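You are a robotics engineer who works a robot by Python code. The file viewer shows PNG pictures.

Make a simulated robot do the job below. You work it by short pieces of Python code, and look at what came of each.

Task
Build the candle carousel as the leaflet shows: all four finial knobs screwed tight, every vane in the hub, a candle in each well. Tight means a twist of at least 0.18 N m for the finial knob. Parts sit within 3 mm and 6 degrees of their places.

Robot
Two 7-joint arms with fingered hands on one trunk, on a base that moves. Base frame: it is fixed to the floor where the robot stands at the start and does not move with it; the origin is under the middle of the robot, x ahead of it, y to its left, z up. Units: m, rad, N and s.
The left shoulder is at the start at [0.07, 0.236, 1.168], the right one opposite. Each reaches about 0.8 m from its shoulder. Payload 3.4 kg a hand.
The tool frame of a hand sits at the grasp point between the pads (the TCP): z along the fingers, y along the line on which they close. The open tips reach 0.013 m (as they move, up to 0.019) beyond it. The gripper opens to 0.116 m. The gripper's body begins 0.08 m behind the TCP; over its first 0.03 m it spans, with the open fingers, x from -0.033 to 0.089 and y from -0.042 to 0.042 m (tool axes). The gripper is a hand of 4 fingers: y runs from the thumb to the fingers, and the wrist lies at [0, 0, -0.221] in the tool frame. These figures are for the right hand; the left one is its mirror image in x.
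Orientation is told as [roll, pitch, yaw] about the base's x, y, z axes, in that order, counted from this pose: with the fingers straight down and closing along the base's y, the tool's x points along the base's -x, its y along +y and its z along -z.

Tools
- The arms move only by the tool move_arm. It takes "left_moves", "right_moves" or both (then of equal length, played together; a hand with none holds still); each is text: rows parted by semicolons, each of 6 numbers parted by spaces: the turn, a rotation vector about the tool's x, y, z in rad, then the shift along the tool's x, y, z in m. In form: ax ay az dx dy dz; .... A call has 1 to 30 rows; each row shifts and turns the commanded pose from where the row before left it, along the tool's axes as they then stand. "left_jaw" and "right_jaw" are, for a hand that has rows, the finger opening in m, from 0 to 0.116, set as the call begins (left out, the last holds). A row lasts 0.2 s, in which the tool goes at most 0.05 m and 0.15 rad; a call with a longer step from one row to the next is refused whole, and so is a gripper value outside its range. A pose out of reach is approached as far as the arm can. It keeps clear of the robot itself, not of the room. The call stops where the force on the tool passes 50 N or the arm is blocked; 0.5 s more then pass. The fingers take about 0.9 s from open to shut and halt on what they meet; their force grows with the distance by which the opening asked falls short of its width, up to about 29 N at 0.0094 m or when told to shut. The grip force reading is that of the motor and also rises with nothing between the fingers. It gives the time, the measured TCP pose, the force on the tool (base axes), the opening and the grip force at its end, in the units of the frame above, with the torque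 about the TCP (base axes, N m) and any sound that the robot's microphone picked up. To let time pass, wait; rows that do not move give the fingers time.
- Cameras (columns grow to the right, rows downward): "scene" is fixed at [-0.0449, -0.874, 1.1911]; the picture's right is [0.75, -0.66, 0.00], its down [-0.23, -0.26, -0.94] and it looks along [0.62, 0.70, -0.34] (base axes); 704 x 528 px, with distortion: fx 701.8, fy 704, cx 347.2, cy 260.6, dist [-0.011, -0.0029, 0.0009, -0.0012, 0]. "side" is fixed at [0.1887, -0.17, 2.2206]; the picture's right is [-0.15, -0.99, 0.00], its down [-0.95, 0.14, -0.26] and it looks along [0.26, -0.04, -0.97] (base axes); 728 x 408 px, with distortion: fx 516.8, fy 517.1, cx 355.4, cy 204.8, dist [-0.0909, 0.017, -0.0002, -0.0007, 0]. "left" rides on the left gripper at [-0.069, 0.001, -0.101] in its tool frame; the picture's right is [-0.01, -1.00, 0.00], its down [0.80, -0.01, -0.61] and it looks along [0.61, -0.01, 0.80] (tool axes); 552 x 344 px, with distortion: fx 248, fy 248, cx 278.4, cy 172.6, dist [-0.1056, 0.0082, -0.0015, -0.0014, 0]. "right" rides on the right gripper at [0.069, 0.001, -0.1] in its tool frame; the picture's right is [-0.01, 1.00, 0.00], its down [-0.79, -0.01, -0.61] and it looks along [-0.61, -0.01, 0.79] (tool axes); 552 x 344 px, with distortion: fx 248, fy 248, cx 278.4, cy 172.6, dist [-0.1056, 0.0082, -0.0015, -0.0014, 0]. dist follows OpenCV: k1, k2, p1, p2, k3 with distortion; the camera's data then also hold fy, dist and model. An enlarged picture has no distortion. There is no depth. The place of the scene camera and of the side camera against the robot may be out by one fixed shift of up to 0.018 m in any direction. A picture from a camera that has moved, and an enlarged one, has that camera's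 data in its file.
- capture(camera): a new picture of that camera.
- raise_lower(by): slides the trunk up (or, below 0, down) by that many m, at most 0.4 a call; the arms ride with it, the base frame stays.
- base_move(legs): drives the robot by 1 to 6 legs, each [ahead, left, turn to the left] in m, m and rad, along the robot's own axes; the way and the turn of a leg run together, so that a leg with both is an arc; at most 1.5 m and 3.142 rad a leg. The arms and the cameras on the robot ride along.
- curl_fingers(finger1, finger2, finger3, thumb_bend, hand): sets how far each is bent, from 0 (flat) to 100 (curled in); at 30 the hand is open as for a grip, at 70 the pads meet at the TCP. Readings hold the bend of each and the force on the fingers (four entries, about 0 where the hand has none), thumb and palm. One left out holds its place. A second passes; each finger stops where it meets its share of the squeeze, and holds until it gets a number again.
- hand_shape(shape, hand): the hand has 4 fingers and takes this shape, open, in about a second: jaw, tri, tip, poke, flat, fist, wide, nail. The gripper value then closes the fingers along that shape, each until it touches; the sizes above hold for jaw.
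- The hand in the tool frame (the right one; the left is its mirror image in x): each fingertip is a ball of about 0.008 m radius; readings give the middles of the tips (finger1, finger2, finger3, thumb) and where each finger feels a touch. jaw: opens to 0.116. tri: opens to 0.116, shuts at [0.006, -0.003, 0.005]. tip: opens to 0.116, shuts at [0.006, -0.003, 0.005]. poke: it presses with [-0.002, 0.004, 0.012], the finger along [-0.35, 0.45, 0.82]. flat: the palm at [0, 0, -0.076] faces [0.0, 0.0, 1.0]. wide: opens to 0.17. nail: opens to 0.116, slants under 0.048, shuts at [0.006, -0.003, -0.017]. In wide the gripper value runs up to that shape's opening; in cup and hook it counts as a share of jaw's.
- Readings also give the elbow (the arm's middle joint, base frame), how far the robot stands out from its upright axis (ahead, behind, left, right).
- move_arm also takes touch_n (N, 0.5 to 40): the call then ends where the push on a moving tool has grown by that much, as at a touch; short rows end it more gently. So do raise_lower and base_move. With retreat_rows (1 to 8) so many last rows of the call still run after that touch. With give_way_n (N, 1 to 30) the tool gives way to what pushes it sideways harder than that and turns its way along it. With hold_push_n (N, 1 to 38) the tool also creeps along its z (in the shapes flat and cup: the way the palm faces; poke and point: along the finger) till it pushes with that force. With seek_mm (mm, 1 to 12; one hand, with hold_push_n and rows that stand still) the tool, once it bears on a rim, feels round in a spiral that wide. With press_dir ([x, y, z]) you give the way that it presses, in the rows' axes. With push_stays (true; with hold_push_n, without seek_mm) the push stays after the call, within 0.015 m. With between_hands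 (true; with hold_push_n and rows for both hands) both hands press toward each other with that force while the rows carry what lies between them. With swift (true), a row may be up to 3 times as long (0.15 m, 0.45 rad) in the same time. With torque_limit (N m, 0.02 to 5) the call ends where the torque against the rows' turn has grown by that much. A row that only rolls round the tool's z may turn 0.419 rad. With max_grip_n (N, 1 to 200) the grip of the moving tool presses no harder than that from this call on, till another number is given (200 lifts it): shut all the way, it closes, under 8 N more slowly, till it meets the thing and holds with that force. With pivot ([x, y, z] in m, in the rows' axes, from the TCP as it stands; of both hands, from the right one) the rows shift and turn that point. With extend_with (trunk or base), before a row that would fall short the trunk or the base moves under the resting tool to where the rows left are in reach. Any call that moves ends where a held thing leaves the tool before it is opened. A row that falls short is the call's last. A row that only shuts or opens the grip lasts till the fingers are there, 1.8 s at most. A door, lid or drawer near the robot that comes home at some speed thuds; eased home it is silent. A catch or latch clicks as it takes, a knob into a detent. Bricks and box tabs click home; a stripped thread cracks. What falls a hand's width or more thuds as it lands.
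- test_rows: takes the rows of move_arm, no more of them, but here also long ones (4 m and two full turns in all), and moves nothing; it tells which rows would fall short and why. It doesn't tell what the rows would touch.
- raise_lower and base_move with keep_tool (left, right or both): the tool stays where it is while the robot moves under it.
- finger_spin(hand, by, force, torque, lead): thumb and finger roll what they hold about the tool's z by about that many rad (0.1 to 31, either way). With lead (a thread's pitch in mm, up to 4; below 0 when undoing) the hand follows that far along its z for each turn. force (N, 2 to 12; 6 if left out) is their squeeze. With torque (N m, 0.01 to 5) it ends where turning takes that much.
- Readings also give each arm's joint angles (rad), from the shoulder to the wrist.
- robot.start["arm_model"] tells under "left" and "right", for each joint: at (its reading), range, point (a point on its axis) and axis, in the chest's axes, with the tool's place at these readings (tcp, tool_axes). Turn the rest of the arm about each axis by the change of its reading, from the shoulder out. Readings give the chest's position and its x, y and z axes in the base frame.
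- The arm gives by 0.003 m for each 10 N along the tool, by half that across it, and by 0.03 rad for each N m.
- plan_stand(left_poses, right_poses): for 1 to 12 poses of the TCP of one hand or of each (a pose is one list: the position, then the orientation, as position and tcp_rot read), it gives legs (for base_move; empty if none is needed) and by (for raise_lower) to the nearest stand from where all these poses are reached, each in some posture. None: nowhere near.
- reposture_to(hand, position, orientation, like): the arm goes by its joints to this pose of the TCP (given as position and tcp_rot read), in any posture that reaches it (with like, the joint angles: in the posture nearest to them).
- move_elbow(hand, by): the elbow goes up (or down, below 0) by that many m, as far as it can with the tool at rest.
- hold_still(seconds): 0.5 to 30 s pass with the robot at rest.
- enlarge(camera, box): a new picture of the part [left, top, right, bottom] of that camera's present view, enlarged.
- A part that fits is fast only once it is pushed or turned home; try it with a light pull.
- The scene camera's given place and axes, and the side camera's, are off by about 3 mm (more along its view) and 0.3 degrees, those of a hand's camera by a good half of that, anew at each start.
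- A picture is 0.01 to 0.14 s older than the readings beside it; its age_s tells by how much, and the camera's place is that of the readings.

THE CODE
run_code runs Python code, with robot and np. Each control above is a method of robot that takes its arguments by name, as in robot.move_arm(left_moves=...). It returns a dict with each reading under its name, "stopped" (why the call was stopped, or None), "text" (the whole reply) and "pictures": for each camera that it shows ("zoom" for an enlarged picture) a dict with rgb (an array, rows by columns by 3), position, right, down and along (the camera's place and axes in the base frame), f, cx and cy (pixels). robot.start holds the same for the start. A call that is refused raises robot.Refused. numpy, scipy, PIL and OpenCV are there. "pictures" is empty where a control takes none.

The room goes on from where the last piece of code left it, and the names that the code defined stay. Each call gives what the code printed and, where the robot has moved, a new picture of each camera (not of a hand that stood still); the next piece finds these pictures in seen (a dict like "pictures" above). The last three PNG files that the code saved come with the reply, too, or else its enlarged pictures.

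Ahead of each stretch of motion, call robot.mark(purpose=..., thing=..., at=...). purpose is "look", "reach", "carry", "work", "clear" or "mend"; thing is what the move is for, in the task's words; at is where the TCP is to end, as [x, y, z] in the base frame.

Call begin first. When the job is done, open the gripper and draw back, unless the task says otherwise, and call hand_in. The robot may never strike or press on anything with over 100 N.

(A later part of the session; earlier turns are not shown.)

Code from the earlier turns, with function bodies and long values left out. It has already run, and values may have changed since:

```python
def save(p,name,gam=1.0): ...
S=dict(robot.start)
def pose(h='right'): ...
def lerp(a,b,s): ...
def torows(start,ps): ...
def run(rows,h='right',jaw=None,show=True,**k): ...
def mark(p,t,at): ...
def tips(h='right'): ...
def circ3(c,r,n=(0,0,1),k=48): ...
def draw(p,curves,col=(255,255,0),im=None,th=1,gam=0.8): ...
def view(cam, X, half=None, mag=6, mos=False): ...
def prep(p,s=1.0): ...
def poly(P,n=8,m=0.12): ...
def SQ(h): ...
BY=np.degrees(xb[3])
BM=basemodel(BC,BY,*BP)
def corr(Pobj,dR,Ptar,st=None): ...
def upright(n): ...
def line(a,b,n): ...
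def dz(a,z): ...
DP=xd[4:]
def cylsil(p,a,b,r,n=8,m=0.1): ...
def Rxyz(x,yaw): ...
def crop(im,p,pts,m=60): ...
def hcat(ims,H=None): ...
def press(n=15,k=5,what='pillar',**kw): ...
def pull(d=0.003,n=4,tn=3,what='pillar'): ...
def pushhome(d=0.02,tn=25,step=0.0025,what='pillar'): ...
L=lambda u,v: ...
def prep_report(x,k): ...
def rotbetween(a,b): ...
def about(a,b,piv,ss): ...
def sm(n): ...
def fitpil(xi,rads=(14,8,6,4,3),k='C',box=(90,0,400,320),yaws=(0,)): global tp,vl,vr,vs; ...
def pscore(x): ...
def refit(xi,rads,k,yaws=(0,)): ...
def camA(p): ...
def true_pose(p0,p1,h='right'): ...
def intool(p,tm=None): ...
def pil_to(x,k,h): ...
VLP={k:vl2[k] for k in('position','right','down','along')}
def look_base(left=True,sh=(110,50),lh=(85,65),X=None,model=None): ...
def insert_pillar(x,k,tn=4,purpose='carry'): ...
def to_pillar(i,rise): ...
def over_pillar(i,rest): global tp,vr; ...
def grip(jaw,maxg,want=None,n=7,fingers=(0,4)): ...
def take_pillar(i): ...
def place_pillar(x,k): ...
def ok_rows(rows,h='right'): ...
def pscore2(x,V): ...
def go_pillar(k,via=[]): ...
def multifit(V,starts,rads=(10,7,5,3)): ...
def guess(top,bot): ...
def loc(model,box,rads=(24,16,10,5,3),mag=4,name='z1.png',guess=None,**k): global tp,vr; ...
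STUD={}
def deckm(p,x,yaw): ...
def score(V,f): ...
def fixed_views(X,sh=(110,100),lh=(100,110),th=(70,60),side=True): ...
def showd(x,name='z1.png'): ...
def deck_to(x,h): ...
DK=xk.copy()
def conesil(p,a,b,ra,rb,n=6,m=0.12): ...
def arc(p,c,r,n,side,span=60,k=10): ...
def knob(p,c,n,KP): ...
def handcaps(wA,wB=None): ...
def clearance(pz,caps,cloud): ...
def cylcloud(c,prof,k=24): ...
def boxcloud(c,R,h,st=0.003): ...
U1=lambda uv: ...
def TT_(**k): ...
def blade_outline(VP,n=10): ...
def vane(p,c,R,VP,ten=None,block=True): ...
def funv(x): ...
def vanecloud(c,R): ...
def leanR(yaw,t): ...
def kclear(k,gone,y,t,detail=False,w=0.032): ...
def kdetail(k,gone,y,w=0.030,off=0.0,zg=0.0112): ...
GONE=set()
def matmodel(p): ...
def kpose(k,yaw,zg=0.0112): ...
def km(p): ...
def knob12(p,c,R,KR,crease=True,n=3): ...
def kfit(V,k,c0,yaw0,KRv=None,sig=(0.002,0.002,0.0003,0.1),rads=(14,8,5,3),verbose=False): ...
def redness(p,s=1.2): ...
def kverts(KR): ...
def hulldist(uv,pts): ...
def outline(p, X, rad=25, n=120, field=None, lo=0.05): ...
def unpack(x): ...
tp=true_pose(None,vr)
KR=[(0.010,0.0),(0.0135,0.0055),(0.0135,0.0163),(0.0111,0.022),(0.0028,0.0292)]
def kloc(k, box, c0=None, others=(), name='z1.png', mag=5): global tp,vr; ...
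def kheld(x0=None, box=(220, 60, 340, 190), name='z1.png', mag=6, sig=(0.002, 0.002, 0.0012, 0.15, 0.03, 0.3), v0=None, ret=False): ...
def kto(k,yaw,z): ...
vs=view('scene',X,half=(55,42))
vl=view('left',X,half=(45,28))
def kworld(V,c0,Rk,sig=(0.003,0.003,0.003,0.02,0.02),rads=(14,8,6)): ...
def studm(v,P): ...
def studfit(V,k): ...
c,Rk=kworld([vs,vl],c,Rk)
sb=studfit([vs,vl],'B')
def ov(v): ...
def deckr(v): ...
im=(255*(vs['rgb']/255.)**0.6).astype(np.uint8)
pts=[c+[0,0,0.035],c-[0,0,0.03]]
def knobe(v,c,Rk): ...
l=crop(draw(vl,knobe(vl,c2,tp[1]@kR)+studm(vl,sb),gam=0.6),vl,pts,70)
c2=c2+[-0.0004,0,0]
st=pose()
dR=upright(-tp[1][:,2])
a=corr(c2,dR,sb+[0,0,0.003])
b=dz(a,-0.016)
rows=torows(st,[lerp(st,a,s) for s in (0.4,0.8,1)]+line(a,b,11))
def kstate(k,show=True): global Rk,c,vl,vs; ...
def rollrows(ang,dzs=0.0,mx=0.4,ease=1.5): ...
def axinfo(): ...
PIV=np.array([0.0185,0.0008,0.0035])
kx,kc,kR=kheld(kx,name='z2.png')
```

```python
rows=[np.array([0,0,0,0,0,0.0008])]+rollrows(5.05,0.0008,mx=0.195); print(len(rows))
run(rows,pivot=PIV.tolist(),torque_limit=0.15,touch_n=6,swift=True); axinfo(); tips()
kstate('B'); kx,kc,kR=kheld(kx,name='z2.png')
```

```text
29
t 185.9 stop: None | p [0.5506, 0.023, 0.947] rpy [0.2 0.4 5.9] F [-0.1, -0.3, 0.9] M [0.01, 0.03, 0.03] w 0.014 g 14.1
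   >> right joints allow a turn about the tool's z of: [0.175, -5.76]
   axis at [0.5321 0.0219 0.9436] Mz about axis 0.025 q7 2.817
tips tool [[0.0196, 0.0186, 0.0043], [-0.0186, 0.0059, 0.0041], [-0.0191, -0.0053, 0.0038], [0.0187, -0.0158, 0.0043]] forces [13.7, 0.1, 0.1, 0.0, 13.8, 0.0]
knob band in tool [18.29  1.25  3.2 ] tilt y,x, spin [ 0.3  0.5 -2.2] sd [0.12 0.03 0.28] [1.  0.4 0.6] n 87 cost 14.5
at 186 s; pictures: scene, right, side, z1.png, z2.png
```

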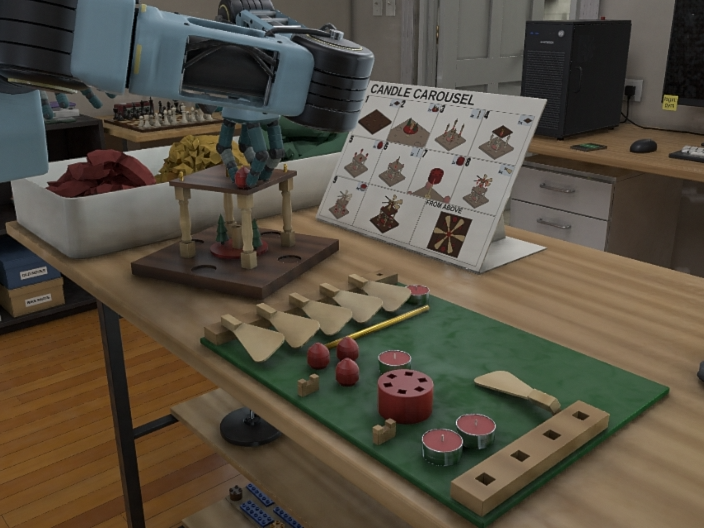

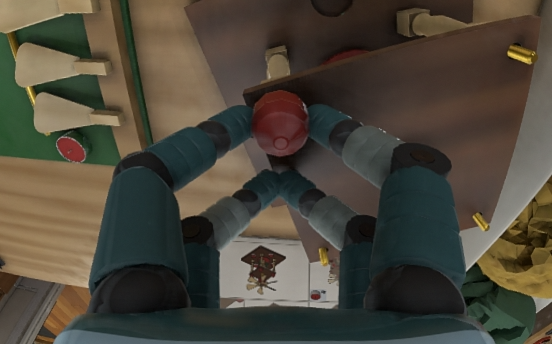

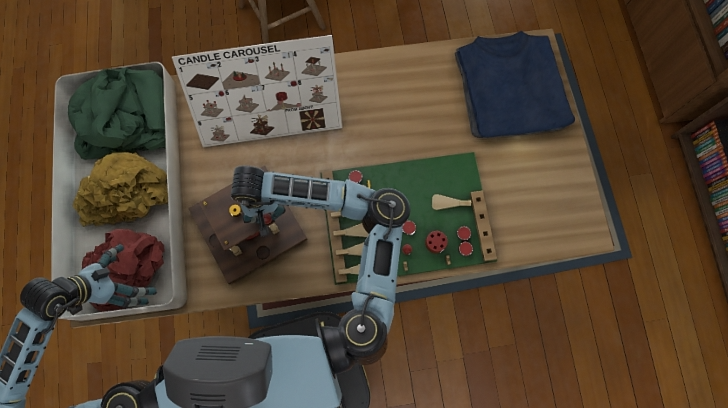

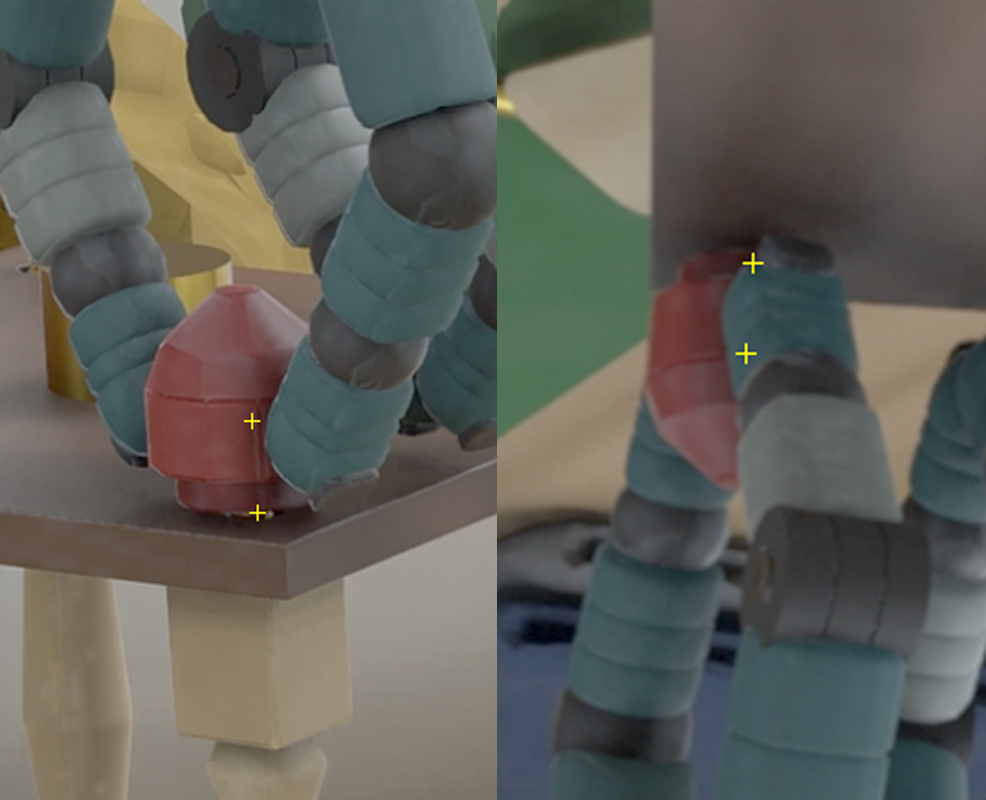

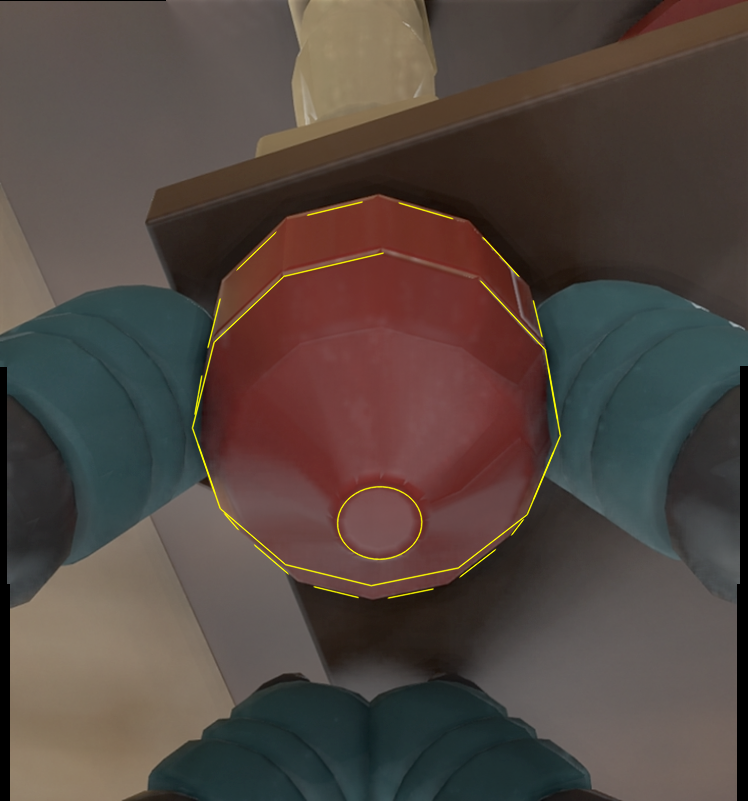

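```python
PIV=np.array([0.0185,0.0009,0.004])
def yawnow(): return np.degrees(pose()[1][0,1]*0+np.arctan2(-pose()[1][0,1],pose()[1][1,1]))
def rewind(spin,up=0.0,qmin=-2.88):
    # back by the largest angle that leaves the pads on two flats
    room=np.degrees(S['right_joint angles'][6]-qmin); a=(spin-15)%30; a+=30*np.floor((room-a)/30)
    rows=[np.zeros(6)]+rollrows(-np.radians(a),0,mx=0.38)
    for r in rows[1:4]: r[5]=-up/3
    run(rows,jaw=0.034,pivot=PIV.tolist(),swift=True); axinfo(); print('   wound back',round(a,1))
mark('work','finial knob',pose()[0]+pose()[1]@PIV)
rewind(np.degrees(kx[5]),up=0.0015); tips()
kx,kc,kR=kheld([0.0185,0.0009,0.005,0,0,0],name='z2.png',sig=(0.002,0.002,0.002,0.01,0.01,0.3)); kstate('B')
```

```text
t 190.5 stop: None | p [0.5449, 0.0092, 0.9479] rpy [ -0.2   0.5 -41.3] F [0.5, -0.4, 0.5] M [-0.02, -0.02, -0.01] w 0.0355 g 0.1
   >> right joints allow a turn about the tool's z of: [5.585, -0.349]
   axis at [0.5316 0.0221 0.9441] Mz about axis -0.009 q7 -2.63
   wound back 312.8
tips tool [[0.0191, 0.025, 0.0044], [-0.0196, 0.0246, 0.0045], [-0.0196, -0.0247, 0.0043], [0.0193, -0.025, 0.0039]] forces [0.0, 0.1, 0.1, 0.1, 0.0, 0.1]
knob band in tool [18.92  0.96  4.32] tilt y,x, spin [  0.3   0.  -14.7] sd [0.07 0.02 0.14] [0.5 0.3 0.5] n 92 cost 14.6
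at 191 s; pictures: scene, right, side, z2.png, z1.png
```

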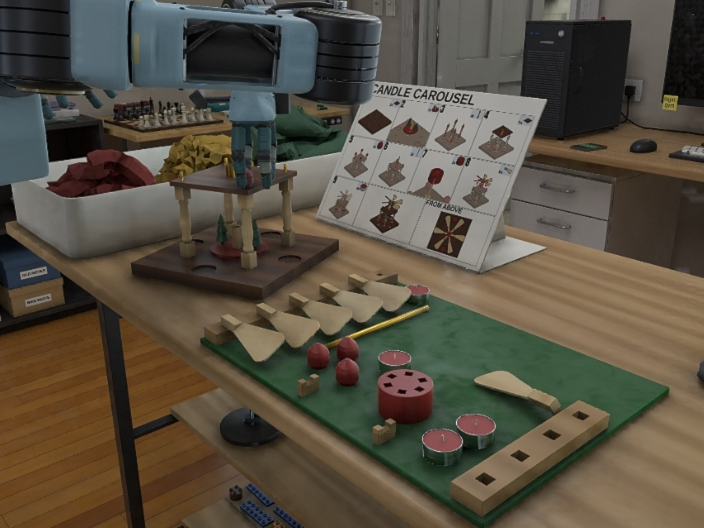

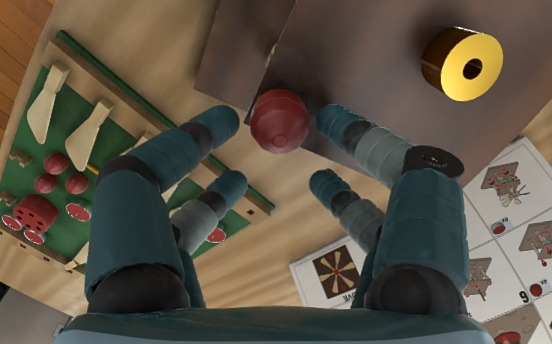

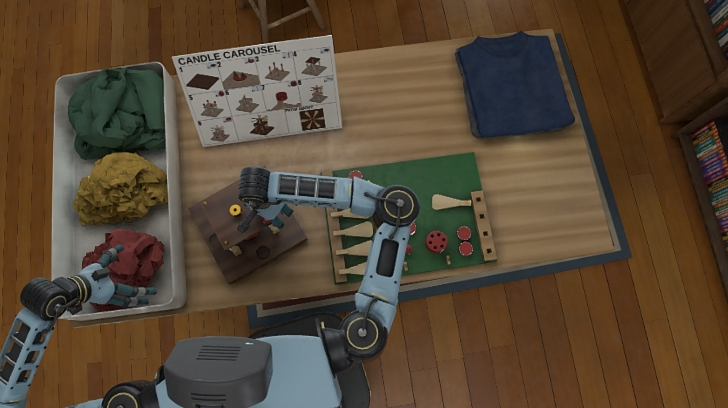

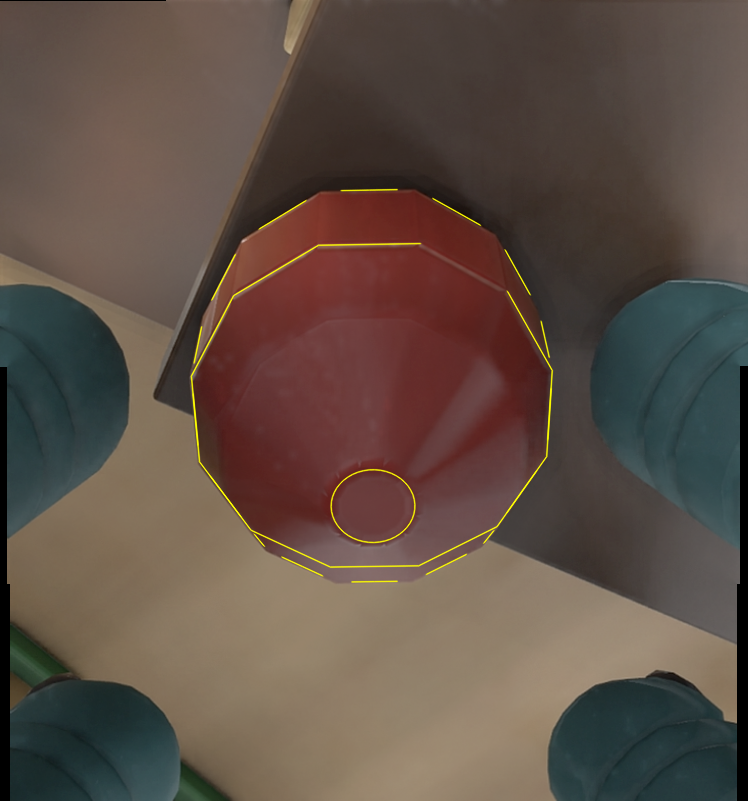

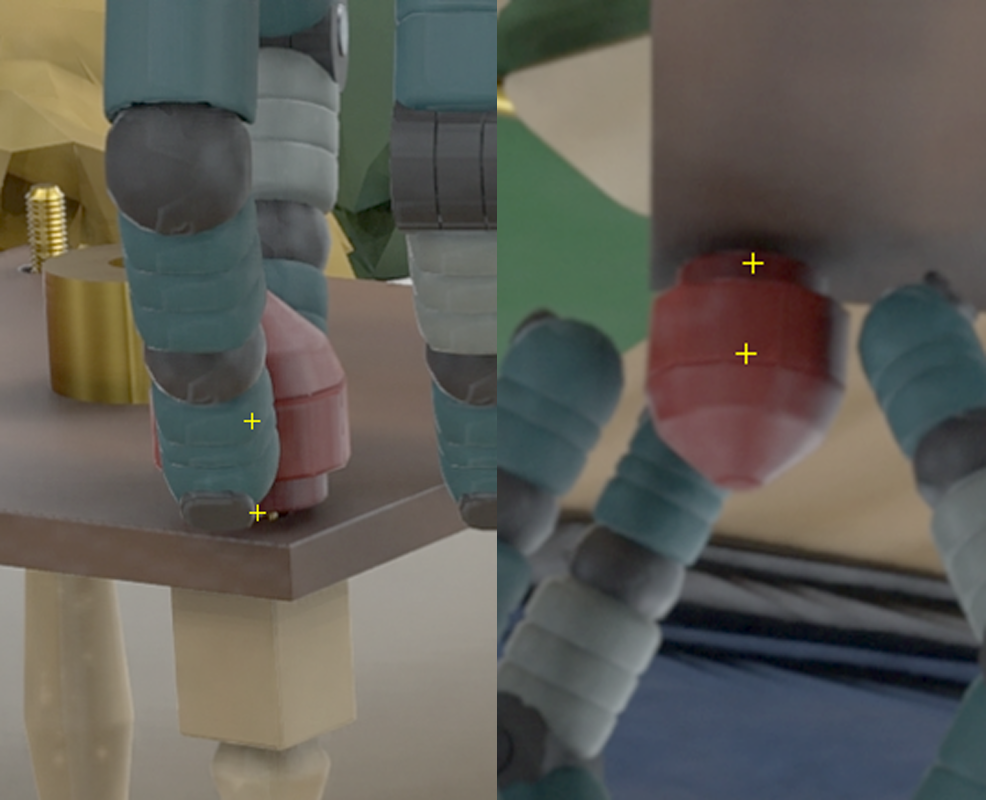

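```python
def stroke(tl=0.10,qmax=2.86,mx=0.205):
    a=qmax-S['right_joint angles'][6]; y0=S['right_joint angles'][6]
    r=run(rollrows(a,a/(2*np.pi)*0.001,mx=mx),pivot=PIV.tolist(),torque_limit=tl,touch_n=7,swift=True); axinfo(); print('   turned',round(np.degrees(S['right_joint angles'][6]-y0),1)); return r
PIV=np.array([0.0188,0.0009,0.004])
grip(0.0,14,n=1); axinfo()
stroke(); tips()
kx,kc,kR=kheld([0.0185,0.0009,0.004,0,0,0],name='z2.png',sig=(0.002,0.002,0.002,0.01,0.01,0.3)); kstate('B')
```

```text
t 193.2 stop: None | p [0.546, 0.0097, 0.9479] rpy [ -0.2   0.3 -41.4] F [-0.5, 1.3, 1.1] M [-0.01, -0.03, 0.0] w 0.0153 g 13.9
tips tool [[0.0195, 0.0174, 0.0039], [-0.0192, 0.0053, 0.004], [-0.0196, -0.0056, 0.004], [0.0192, -0.0177, 0.004]] forces [11.3, 0.1, 0.0, 0.0, 11.4, 0.0]
   axis at [0.5325 0.0228 0.944 ] Mz about axis 0.011 q7 -2.628
t 199.6 stop: None | p [0.5503, 0.0233, 0.9474] rpy [0.2 0.2 4.1] F [-0.2, -1.0, 0.1] M [-0.04, -0.06, 0.05] w 0.0151 g 13.5
   >> right joints allow a turn about the tool's z of: [0.175, -5.76]
   axis at [0.5315 0.0229 0.9435] Mz about axis 0.031 q7 2.855
   turned 314.2
tips tool [[0.0195, 0.0174, 0.0039], [-0.0192, 0.0053, 0.004], [-0.0196, -0.0056, 0.004], [0.0192, -0.0177, 0.004]] forces [12.9, 0.1, 0.1, 0.1, 12.8, 0.0]
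knob band in tool [18.72  0.74  3.61] tilt y,x, spin [  0.3   0.3 -14.6] sd [0.08 0.04 0.17] [0.5 0.4 0.7] n 81 cost 19.5
at 200 s; pictures: scene, right, side, z2.png, z1.png
```

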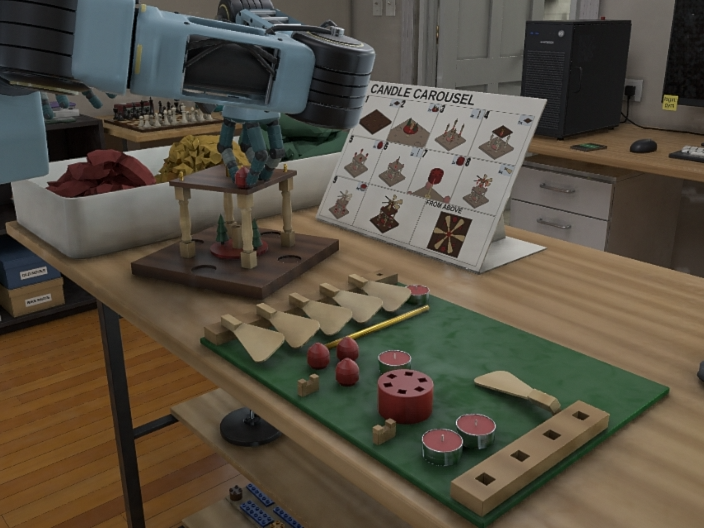

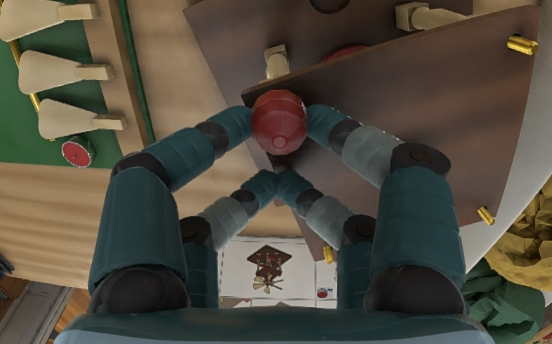

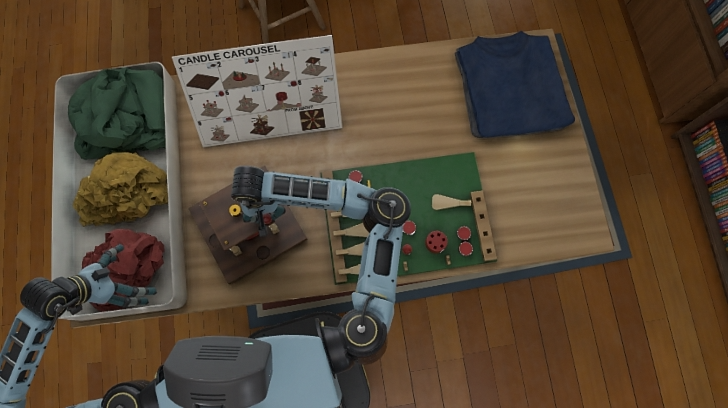

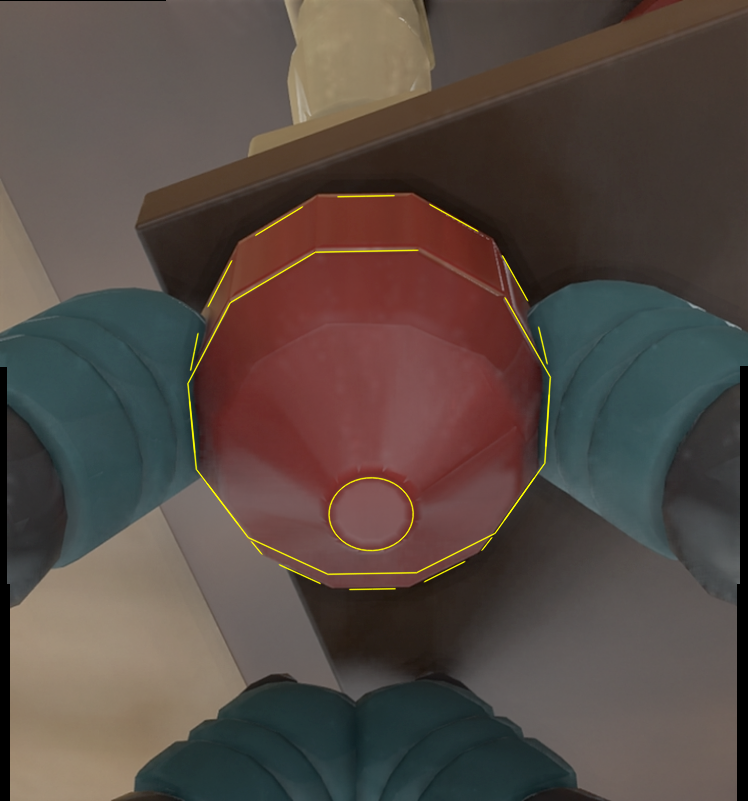

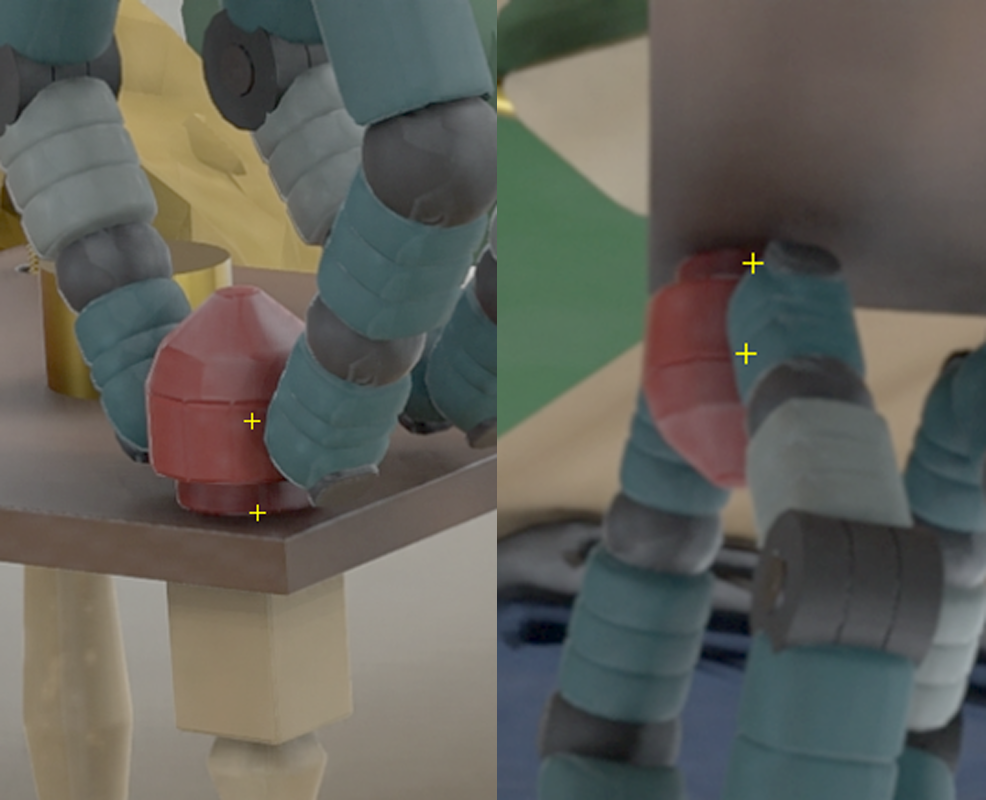

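```python
rewind(np.degrees(kx[5]),up=0.0,qmin=-2.92)
kx,kc,kR=kheld([0.0185,0.0009,0.005,0,0,0],name='z2.png',sig=(0.002,0.002,0.002,0.01,0.01,0.3)); kstate('B')
```

```text
t 204.4 stop: None | p [0.5477, 0.0132, 0.9483] rpy [  0.3   0.3 -25.4] F [-1.5, 0.3, -0.2] M [0.0, 0.01, 0.02] w 0.0334 g 0.0
   >> right joints allow a turn about the tool's z of: [5.934, 0.0]
   axis at [0.5311 0.0221 0.9444] Mz about axis 0.012 q7 -2.906
   wound back 330.4
knob band in tool [18.26  0.14  4.56] tilt y,x, spin [  0.3   0.9 -14.9] sd [0.06 0.02 0.13] [0.4 0.3 0.4] n 105 cost 16.0
at 204 s; pictures: scene, right, side, z2.png, z1.png
```

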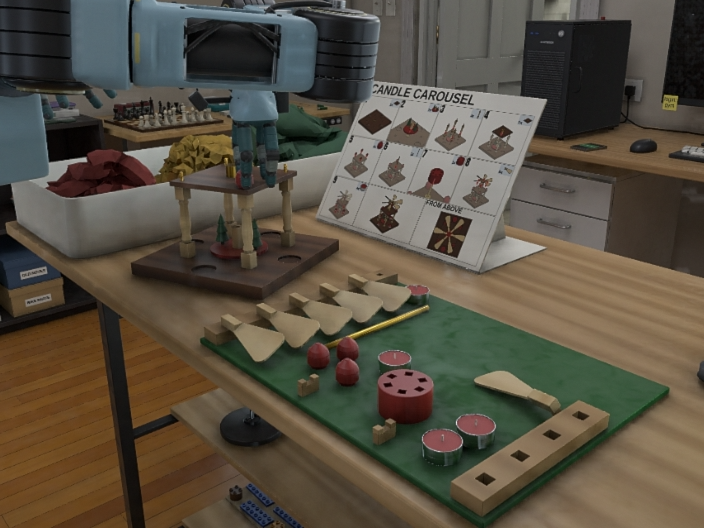

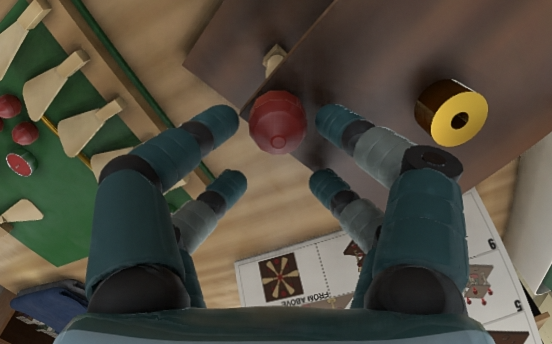

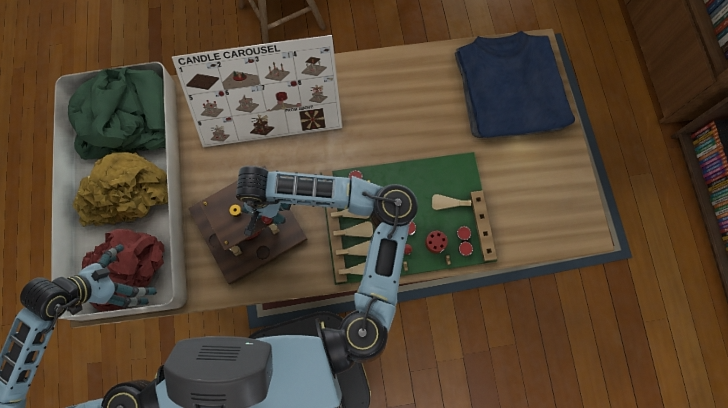

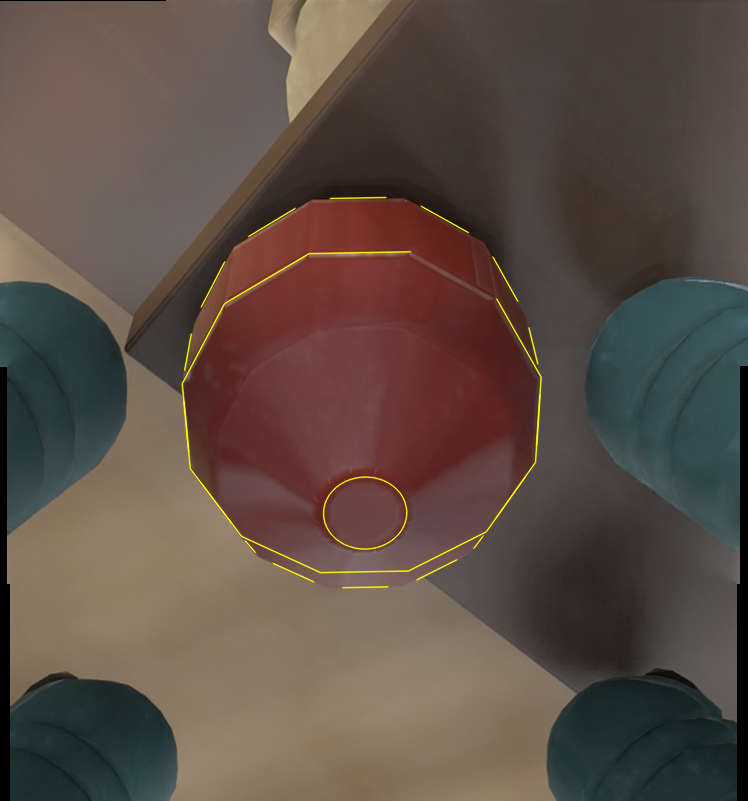

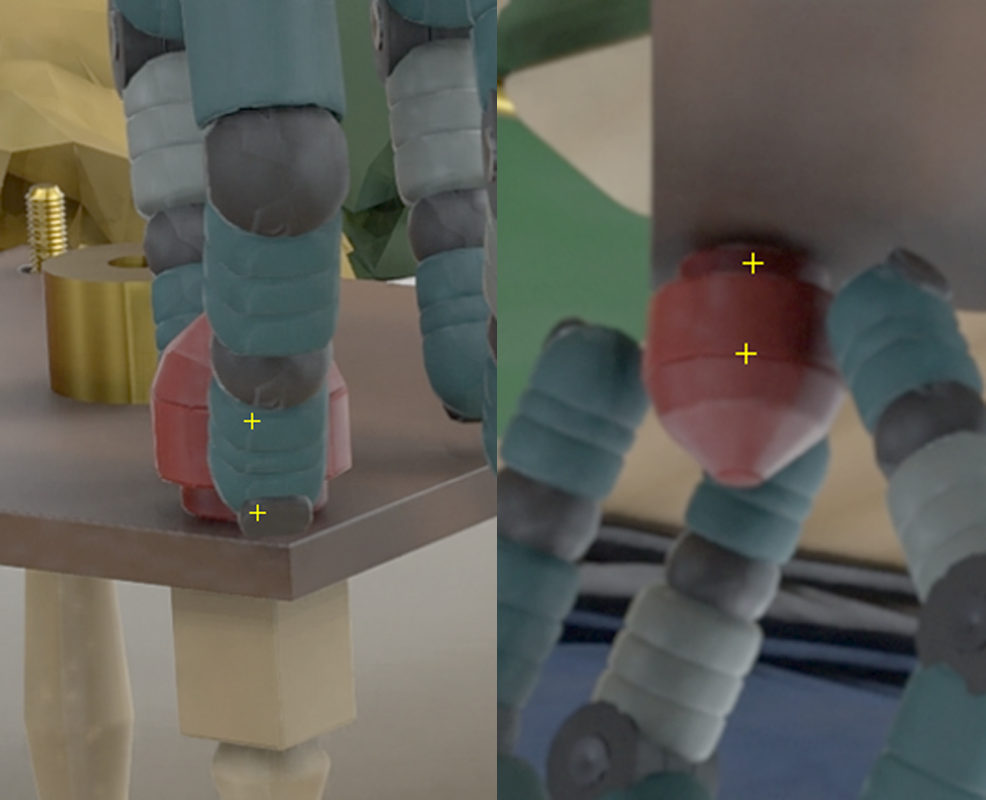

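```python
def stroke(tl=0.10,qmax=2.86,mx=0.215,pre=0.0013):
    a=qmax-S['right_joint angles'][6]; y0=S['right_joint angles'][6]
    rows=rollrows(a,a/(2*np.pi)*0.001,mx=mx)
    for r in rows[:2]: r[5]+=pre/2
    r=run(rows,pivot=PIV.tolist(),torque_limit=tl,touch_n=8,swift=True); axinfo(); print('   turned',round(np.degrees(S['right_joint angles'][6]-y0),1)); return r
PIV=np.array([0.0184,0.0005,0.004])
grip(0.0,16,n=1); axinfo()
stroke(); tips()
kx,kc,kR=kheld([0.0185,0.0009,0.004,0,0,0],name='z2.png',sig=(0.002,0.002,0.002,0.01,0.01,0.3)); kstate('B')
```

```text
t 206.7 stop: None | p [0.5486, 0.0137, 0.9482] rpy [  0.3   0.3 -25.5] F [-0.5, 0.7, -0.7] M [-0.03, 0.0, -0.01] w 0.014 g 16.0
tips tool [[0.0196, 0.0188, 0.0035], [-0.0192, 0.0056, 0.004], [-0.0191, -0.0039, 0.0043], [0.0188, -0.0158, 0.0044]] forces [14.2, 0.0, 0.0, 0.1, 14.4, 0.1]
   axis at [0.5322 0.0221 0.9443] Mz about axis -0.003 q7 -2.904
t 213.1 stop: None | p [0.5503, 0.0224, 0.9463] rpy [0.2 0.  4.1] F [-0.3, 0.2, 0.2] M [-0.02, -0.04, 0.03] w 0.0139 g 16.2
   >> right joints allow a turn about the tool's z of: [0.175, -5.76]
   axis at [0.5319 0.0216 0.9423] Mz about axis 0.034 q7 2.854
   turned 329.9
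tips tool [[0.0196, 0.0188, 0.0035], [-0.0192, 0.0056, 0.004], [-0.0191, -0.0039, 0.0043], [0.0185, -0.0155, 0.0045]] forces [15.3, 0.1, 0.0, 0.0, 15.4, 0.1]
knob band in tool [17.96  1.49  3.77] tilt y,x, spin [  0.4   0.2 -10.3] sd [0.1  0.04 0.2 ] [0.5 0.4 0.7] n 77 cost 15.5
at 213 s; pictures: scene, right, side, z2.png, z1.png
```

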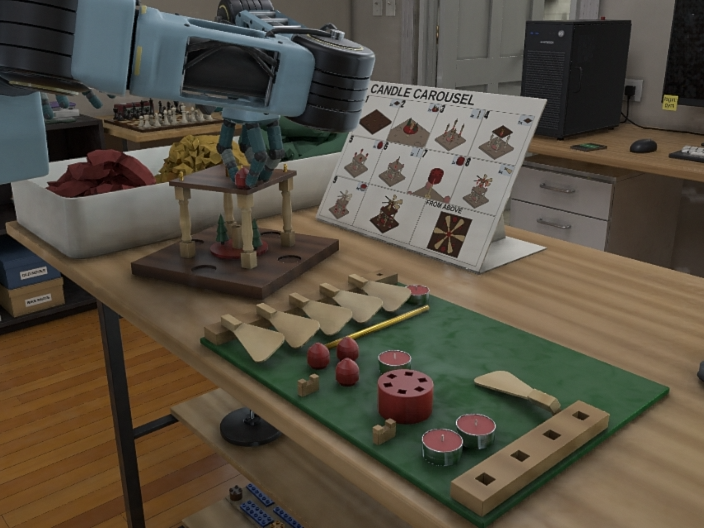

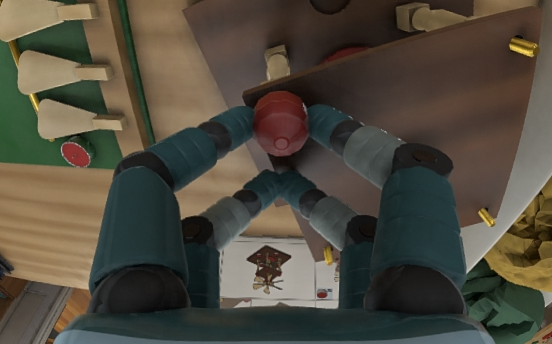

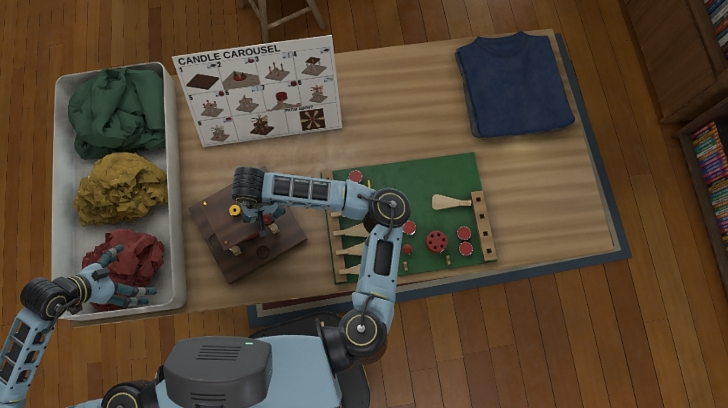

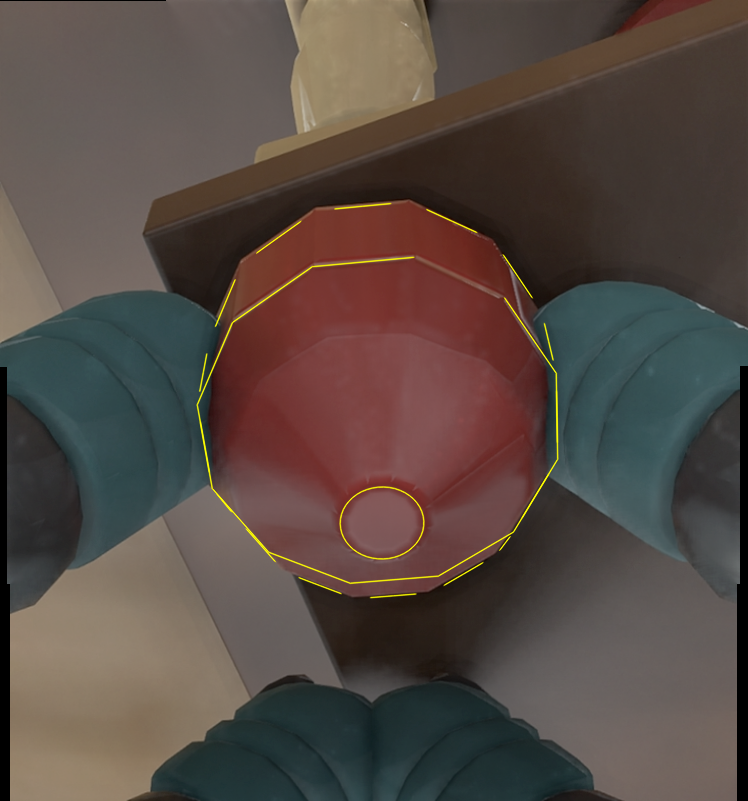

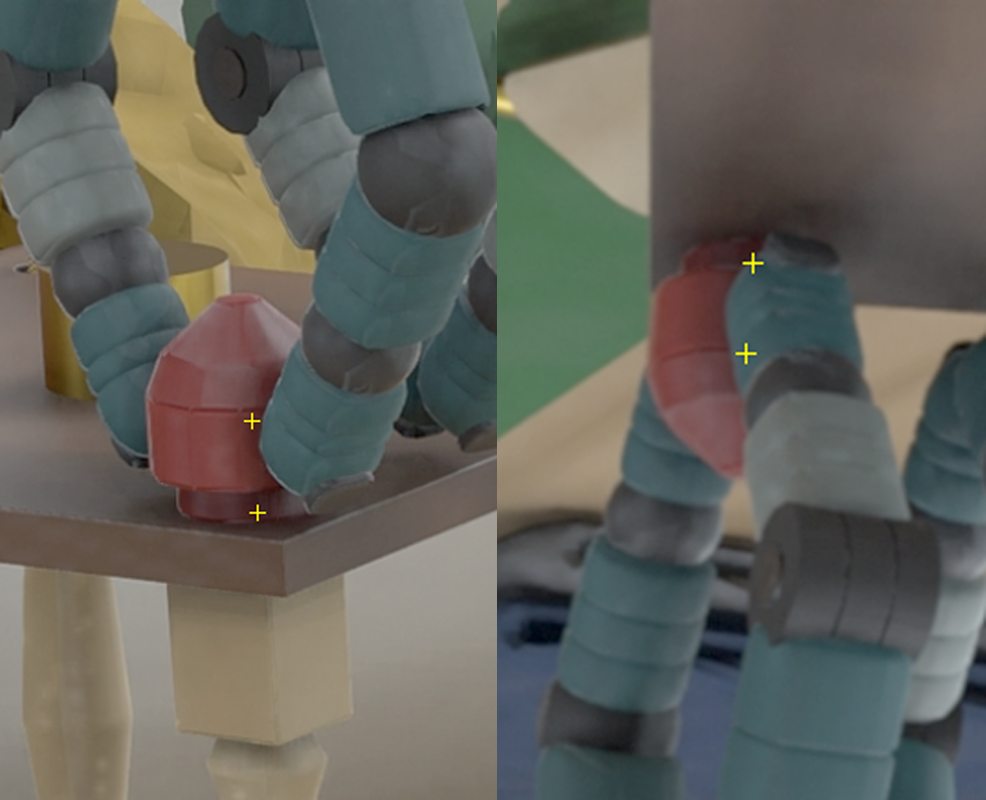

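```python
rewind(np.degrees(kx[5]),up=0.001,qmin=-2.7)
kx,kc,kR=kheld([0.0185,0.0009,0.005,0,0,0],name='z2.png',sig=(0.002,0.002,0.002,0.01,0.01,0.3)); kstate('B')
```

```text
t 217.8 stop: None | p [0.5436, 0.0082, 0.9478] rpy [ -0.2   0.4 -51.2] F [0.4, 1.0, 0.6] M [0.03, 0.0, 0.03] w 0.034 g 0.0
   >> right joints allow a turn about the tool's z of: [5.411, -0.524]
   axis at [0.5324 0.0229 0.9439] Mz about axis 0.047 q7 -2.456
   wound back 304.7
knob band in tool [18.84  1.1   5.59] tilt y,x, spin [  0.6   0.1 -15.2] sd [0.07 0.02 0.15] [0.5 0.3 0.5] n 93 cost 11.1
at 218 s; pictures: scene, right, side, z2.png, z1.png
```

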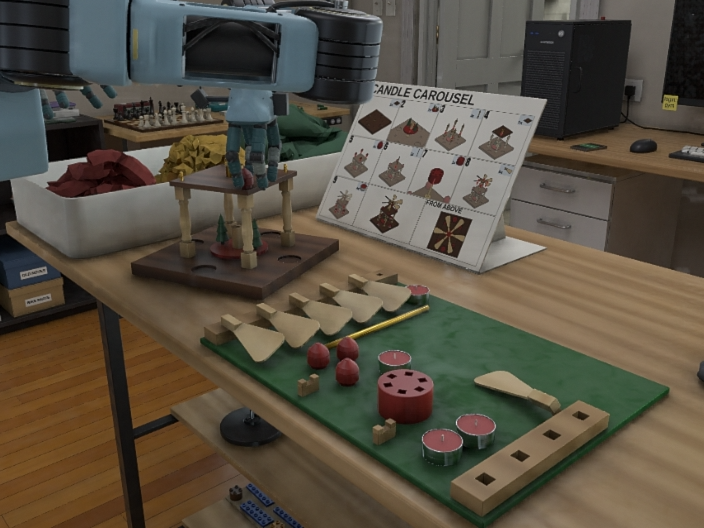

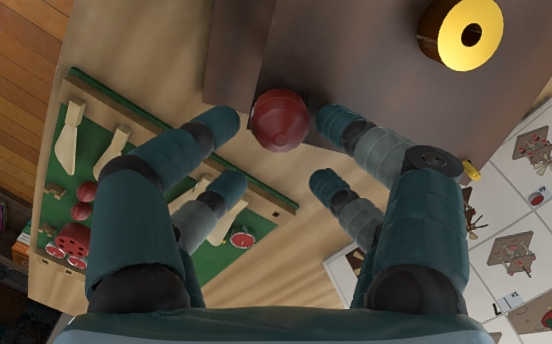

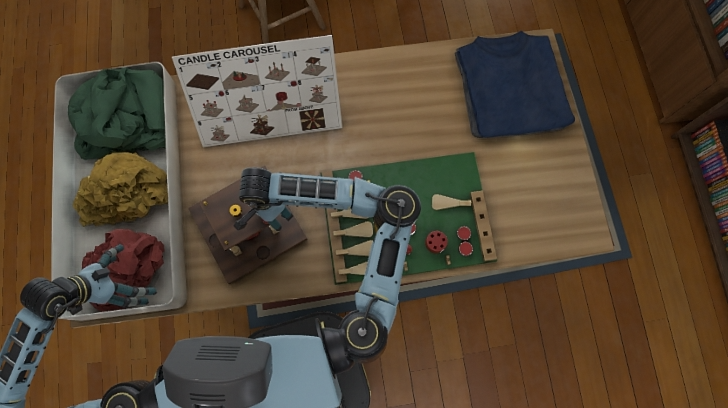

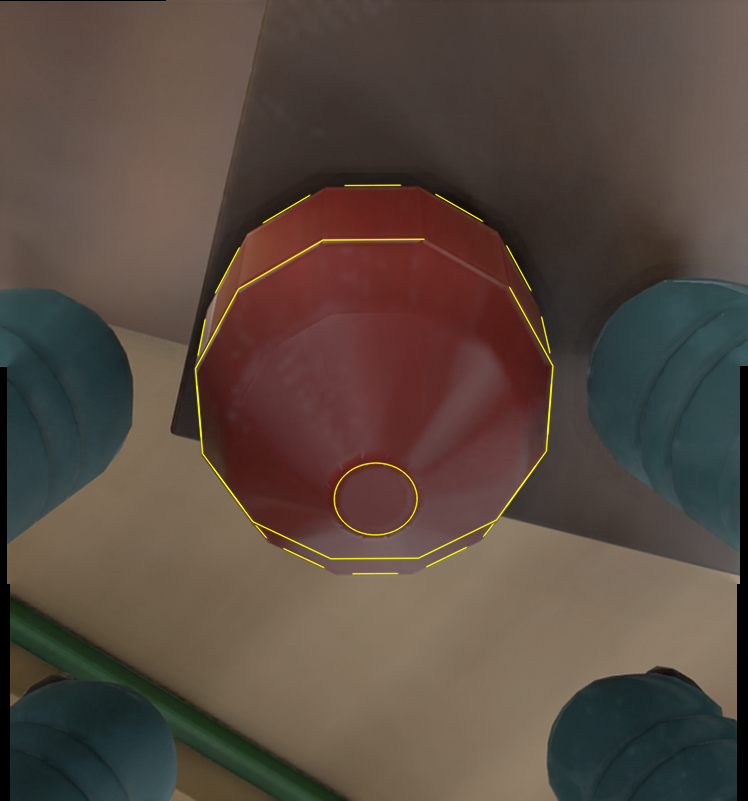

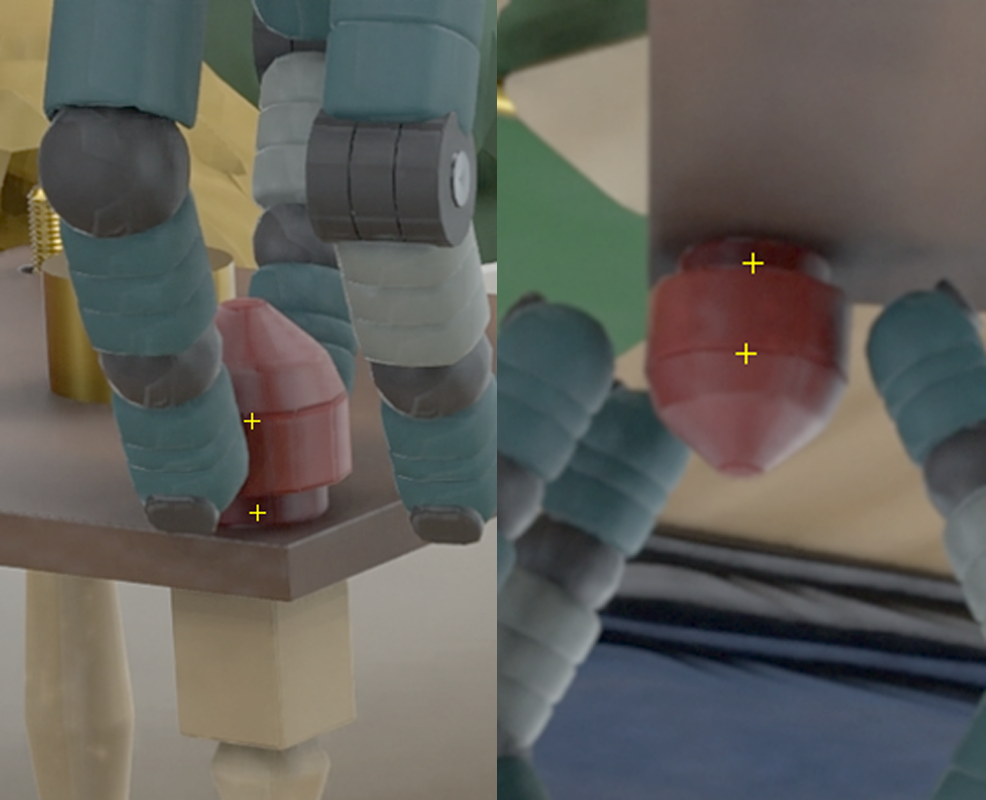

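```python
PIV=np.array([0.0188,0.0009,0.004])
grip(0.0,30,want=22,n=1); axinfo()
def tighten(tl,a=None,mx=0.12,pre=0.0015):
    y0=S['right_joint angles'][6]; a=min(a or 9,2.86-y0,27*mx)
    rows=rollrows(a,a/(2*np.pi)*0.001,mx=mx)
    for r in rows[:2]: r[5]+=pre/2
    r=run(rows,pivot=PIV.tolist(),torque_limit=tl); axinfo(); print('   turned',round(np.degrees(S['right_joint angles'][6]-y0),1)); return r
tighten(0.2); tips(); print(S['text'][-400:])
kx,kc,kR=kheld([0.0185,0.0009,0.004,0,0,0],name='z2.png',sig=(0.002,0.002,0.002,0.01,0.01,0.3)); kstate('B')
```

```text
t 220.1 stop: None | p [0.5434, 0.0074, 0.9475] rpy [ -0.2   0.3 -51.1] F [-0.1, -0.3, 0.3] M [0.0, -0.05, 0.02] w 0.0121 g 28.7
tips tool [[0.0191, 0.019, 0.0042], [-0.0195, 0.0044, 0.0053], [-0.019, -0.0049, 0.0033], [0.0176, -0.0147, 0.0044]] forces [25.9, 0.1, 0.0, 0.0, 26.2, 0.0]
   axis at [0.5323 0.0226 0.9436] Mz about axis 0.015 q7 -2.452
t 226.4 stop: None | p [0.5221, 0.0388, 0.9455] rpy [  0.2  -0.1 123.6] F [1.9, -2.0, 1.0] M [-0.03, -0.02, 0.09] w 0.0123 g 29.0
   >> right joints allow a turn about the tool's z of: [2.094, -3.84]
   axis at [0.5317 0.0226 0.9415] Mz about axis 0.079 q7 0.88
   turned 190.9
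tips tool [[0.0191, 0.019, 0.0042], [-0.0195, 0.0044, 0.0053], [-0.019, -0.0049, 0.0033], [0.0192, -0.0164, 0.0042]] forces [28.3, 0.0, 0.1, 0.1, 27.9, 0.0]
 -1.344, 1.908, -1.703, 1.737, 0.88]
right_elbow: [0.4605, -0.2556, 1.1221]
right joints allow a turn about the tool's z of: [2.094, -3.84]
trunk travel left (down, up): [-0.673, 0.267]
robot x, y, heading: [0.1032, 0.0474, 0.148]
stands out: [0.48, 0.263, 0.577, 0.421]
chest position: [0.1008, 0.0516, 1.1683]
chest axes: [[0.989, 0.1479, -0.0022], [-0.1479, 0.989, -0.0003], [0.0022, 0.0006, 1.0]]
knob band in tool [18.97  1.53  4.5 ] tilt y,x, spin [0.4 0.6 2.2] sd [0.11 0.04 0.24] [0.5 0.4 0.6] n 83 cost 29.4
at 226 s; pictures: scene, right, side, z2.png, z1.png
```

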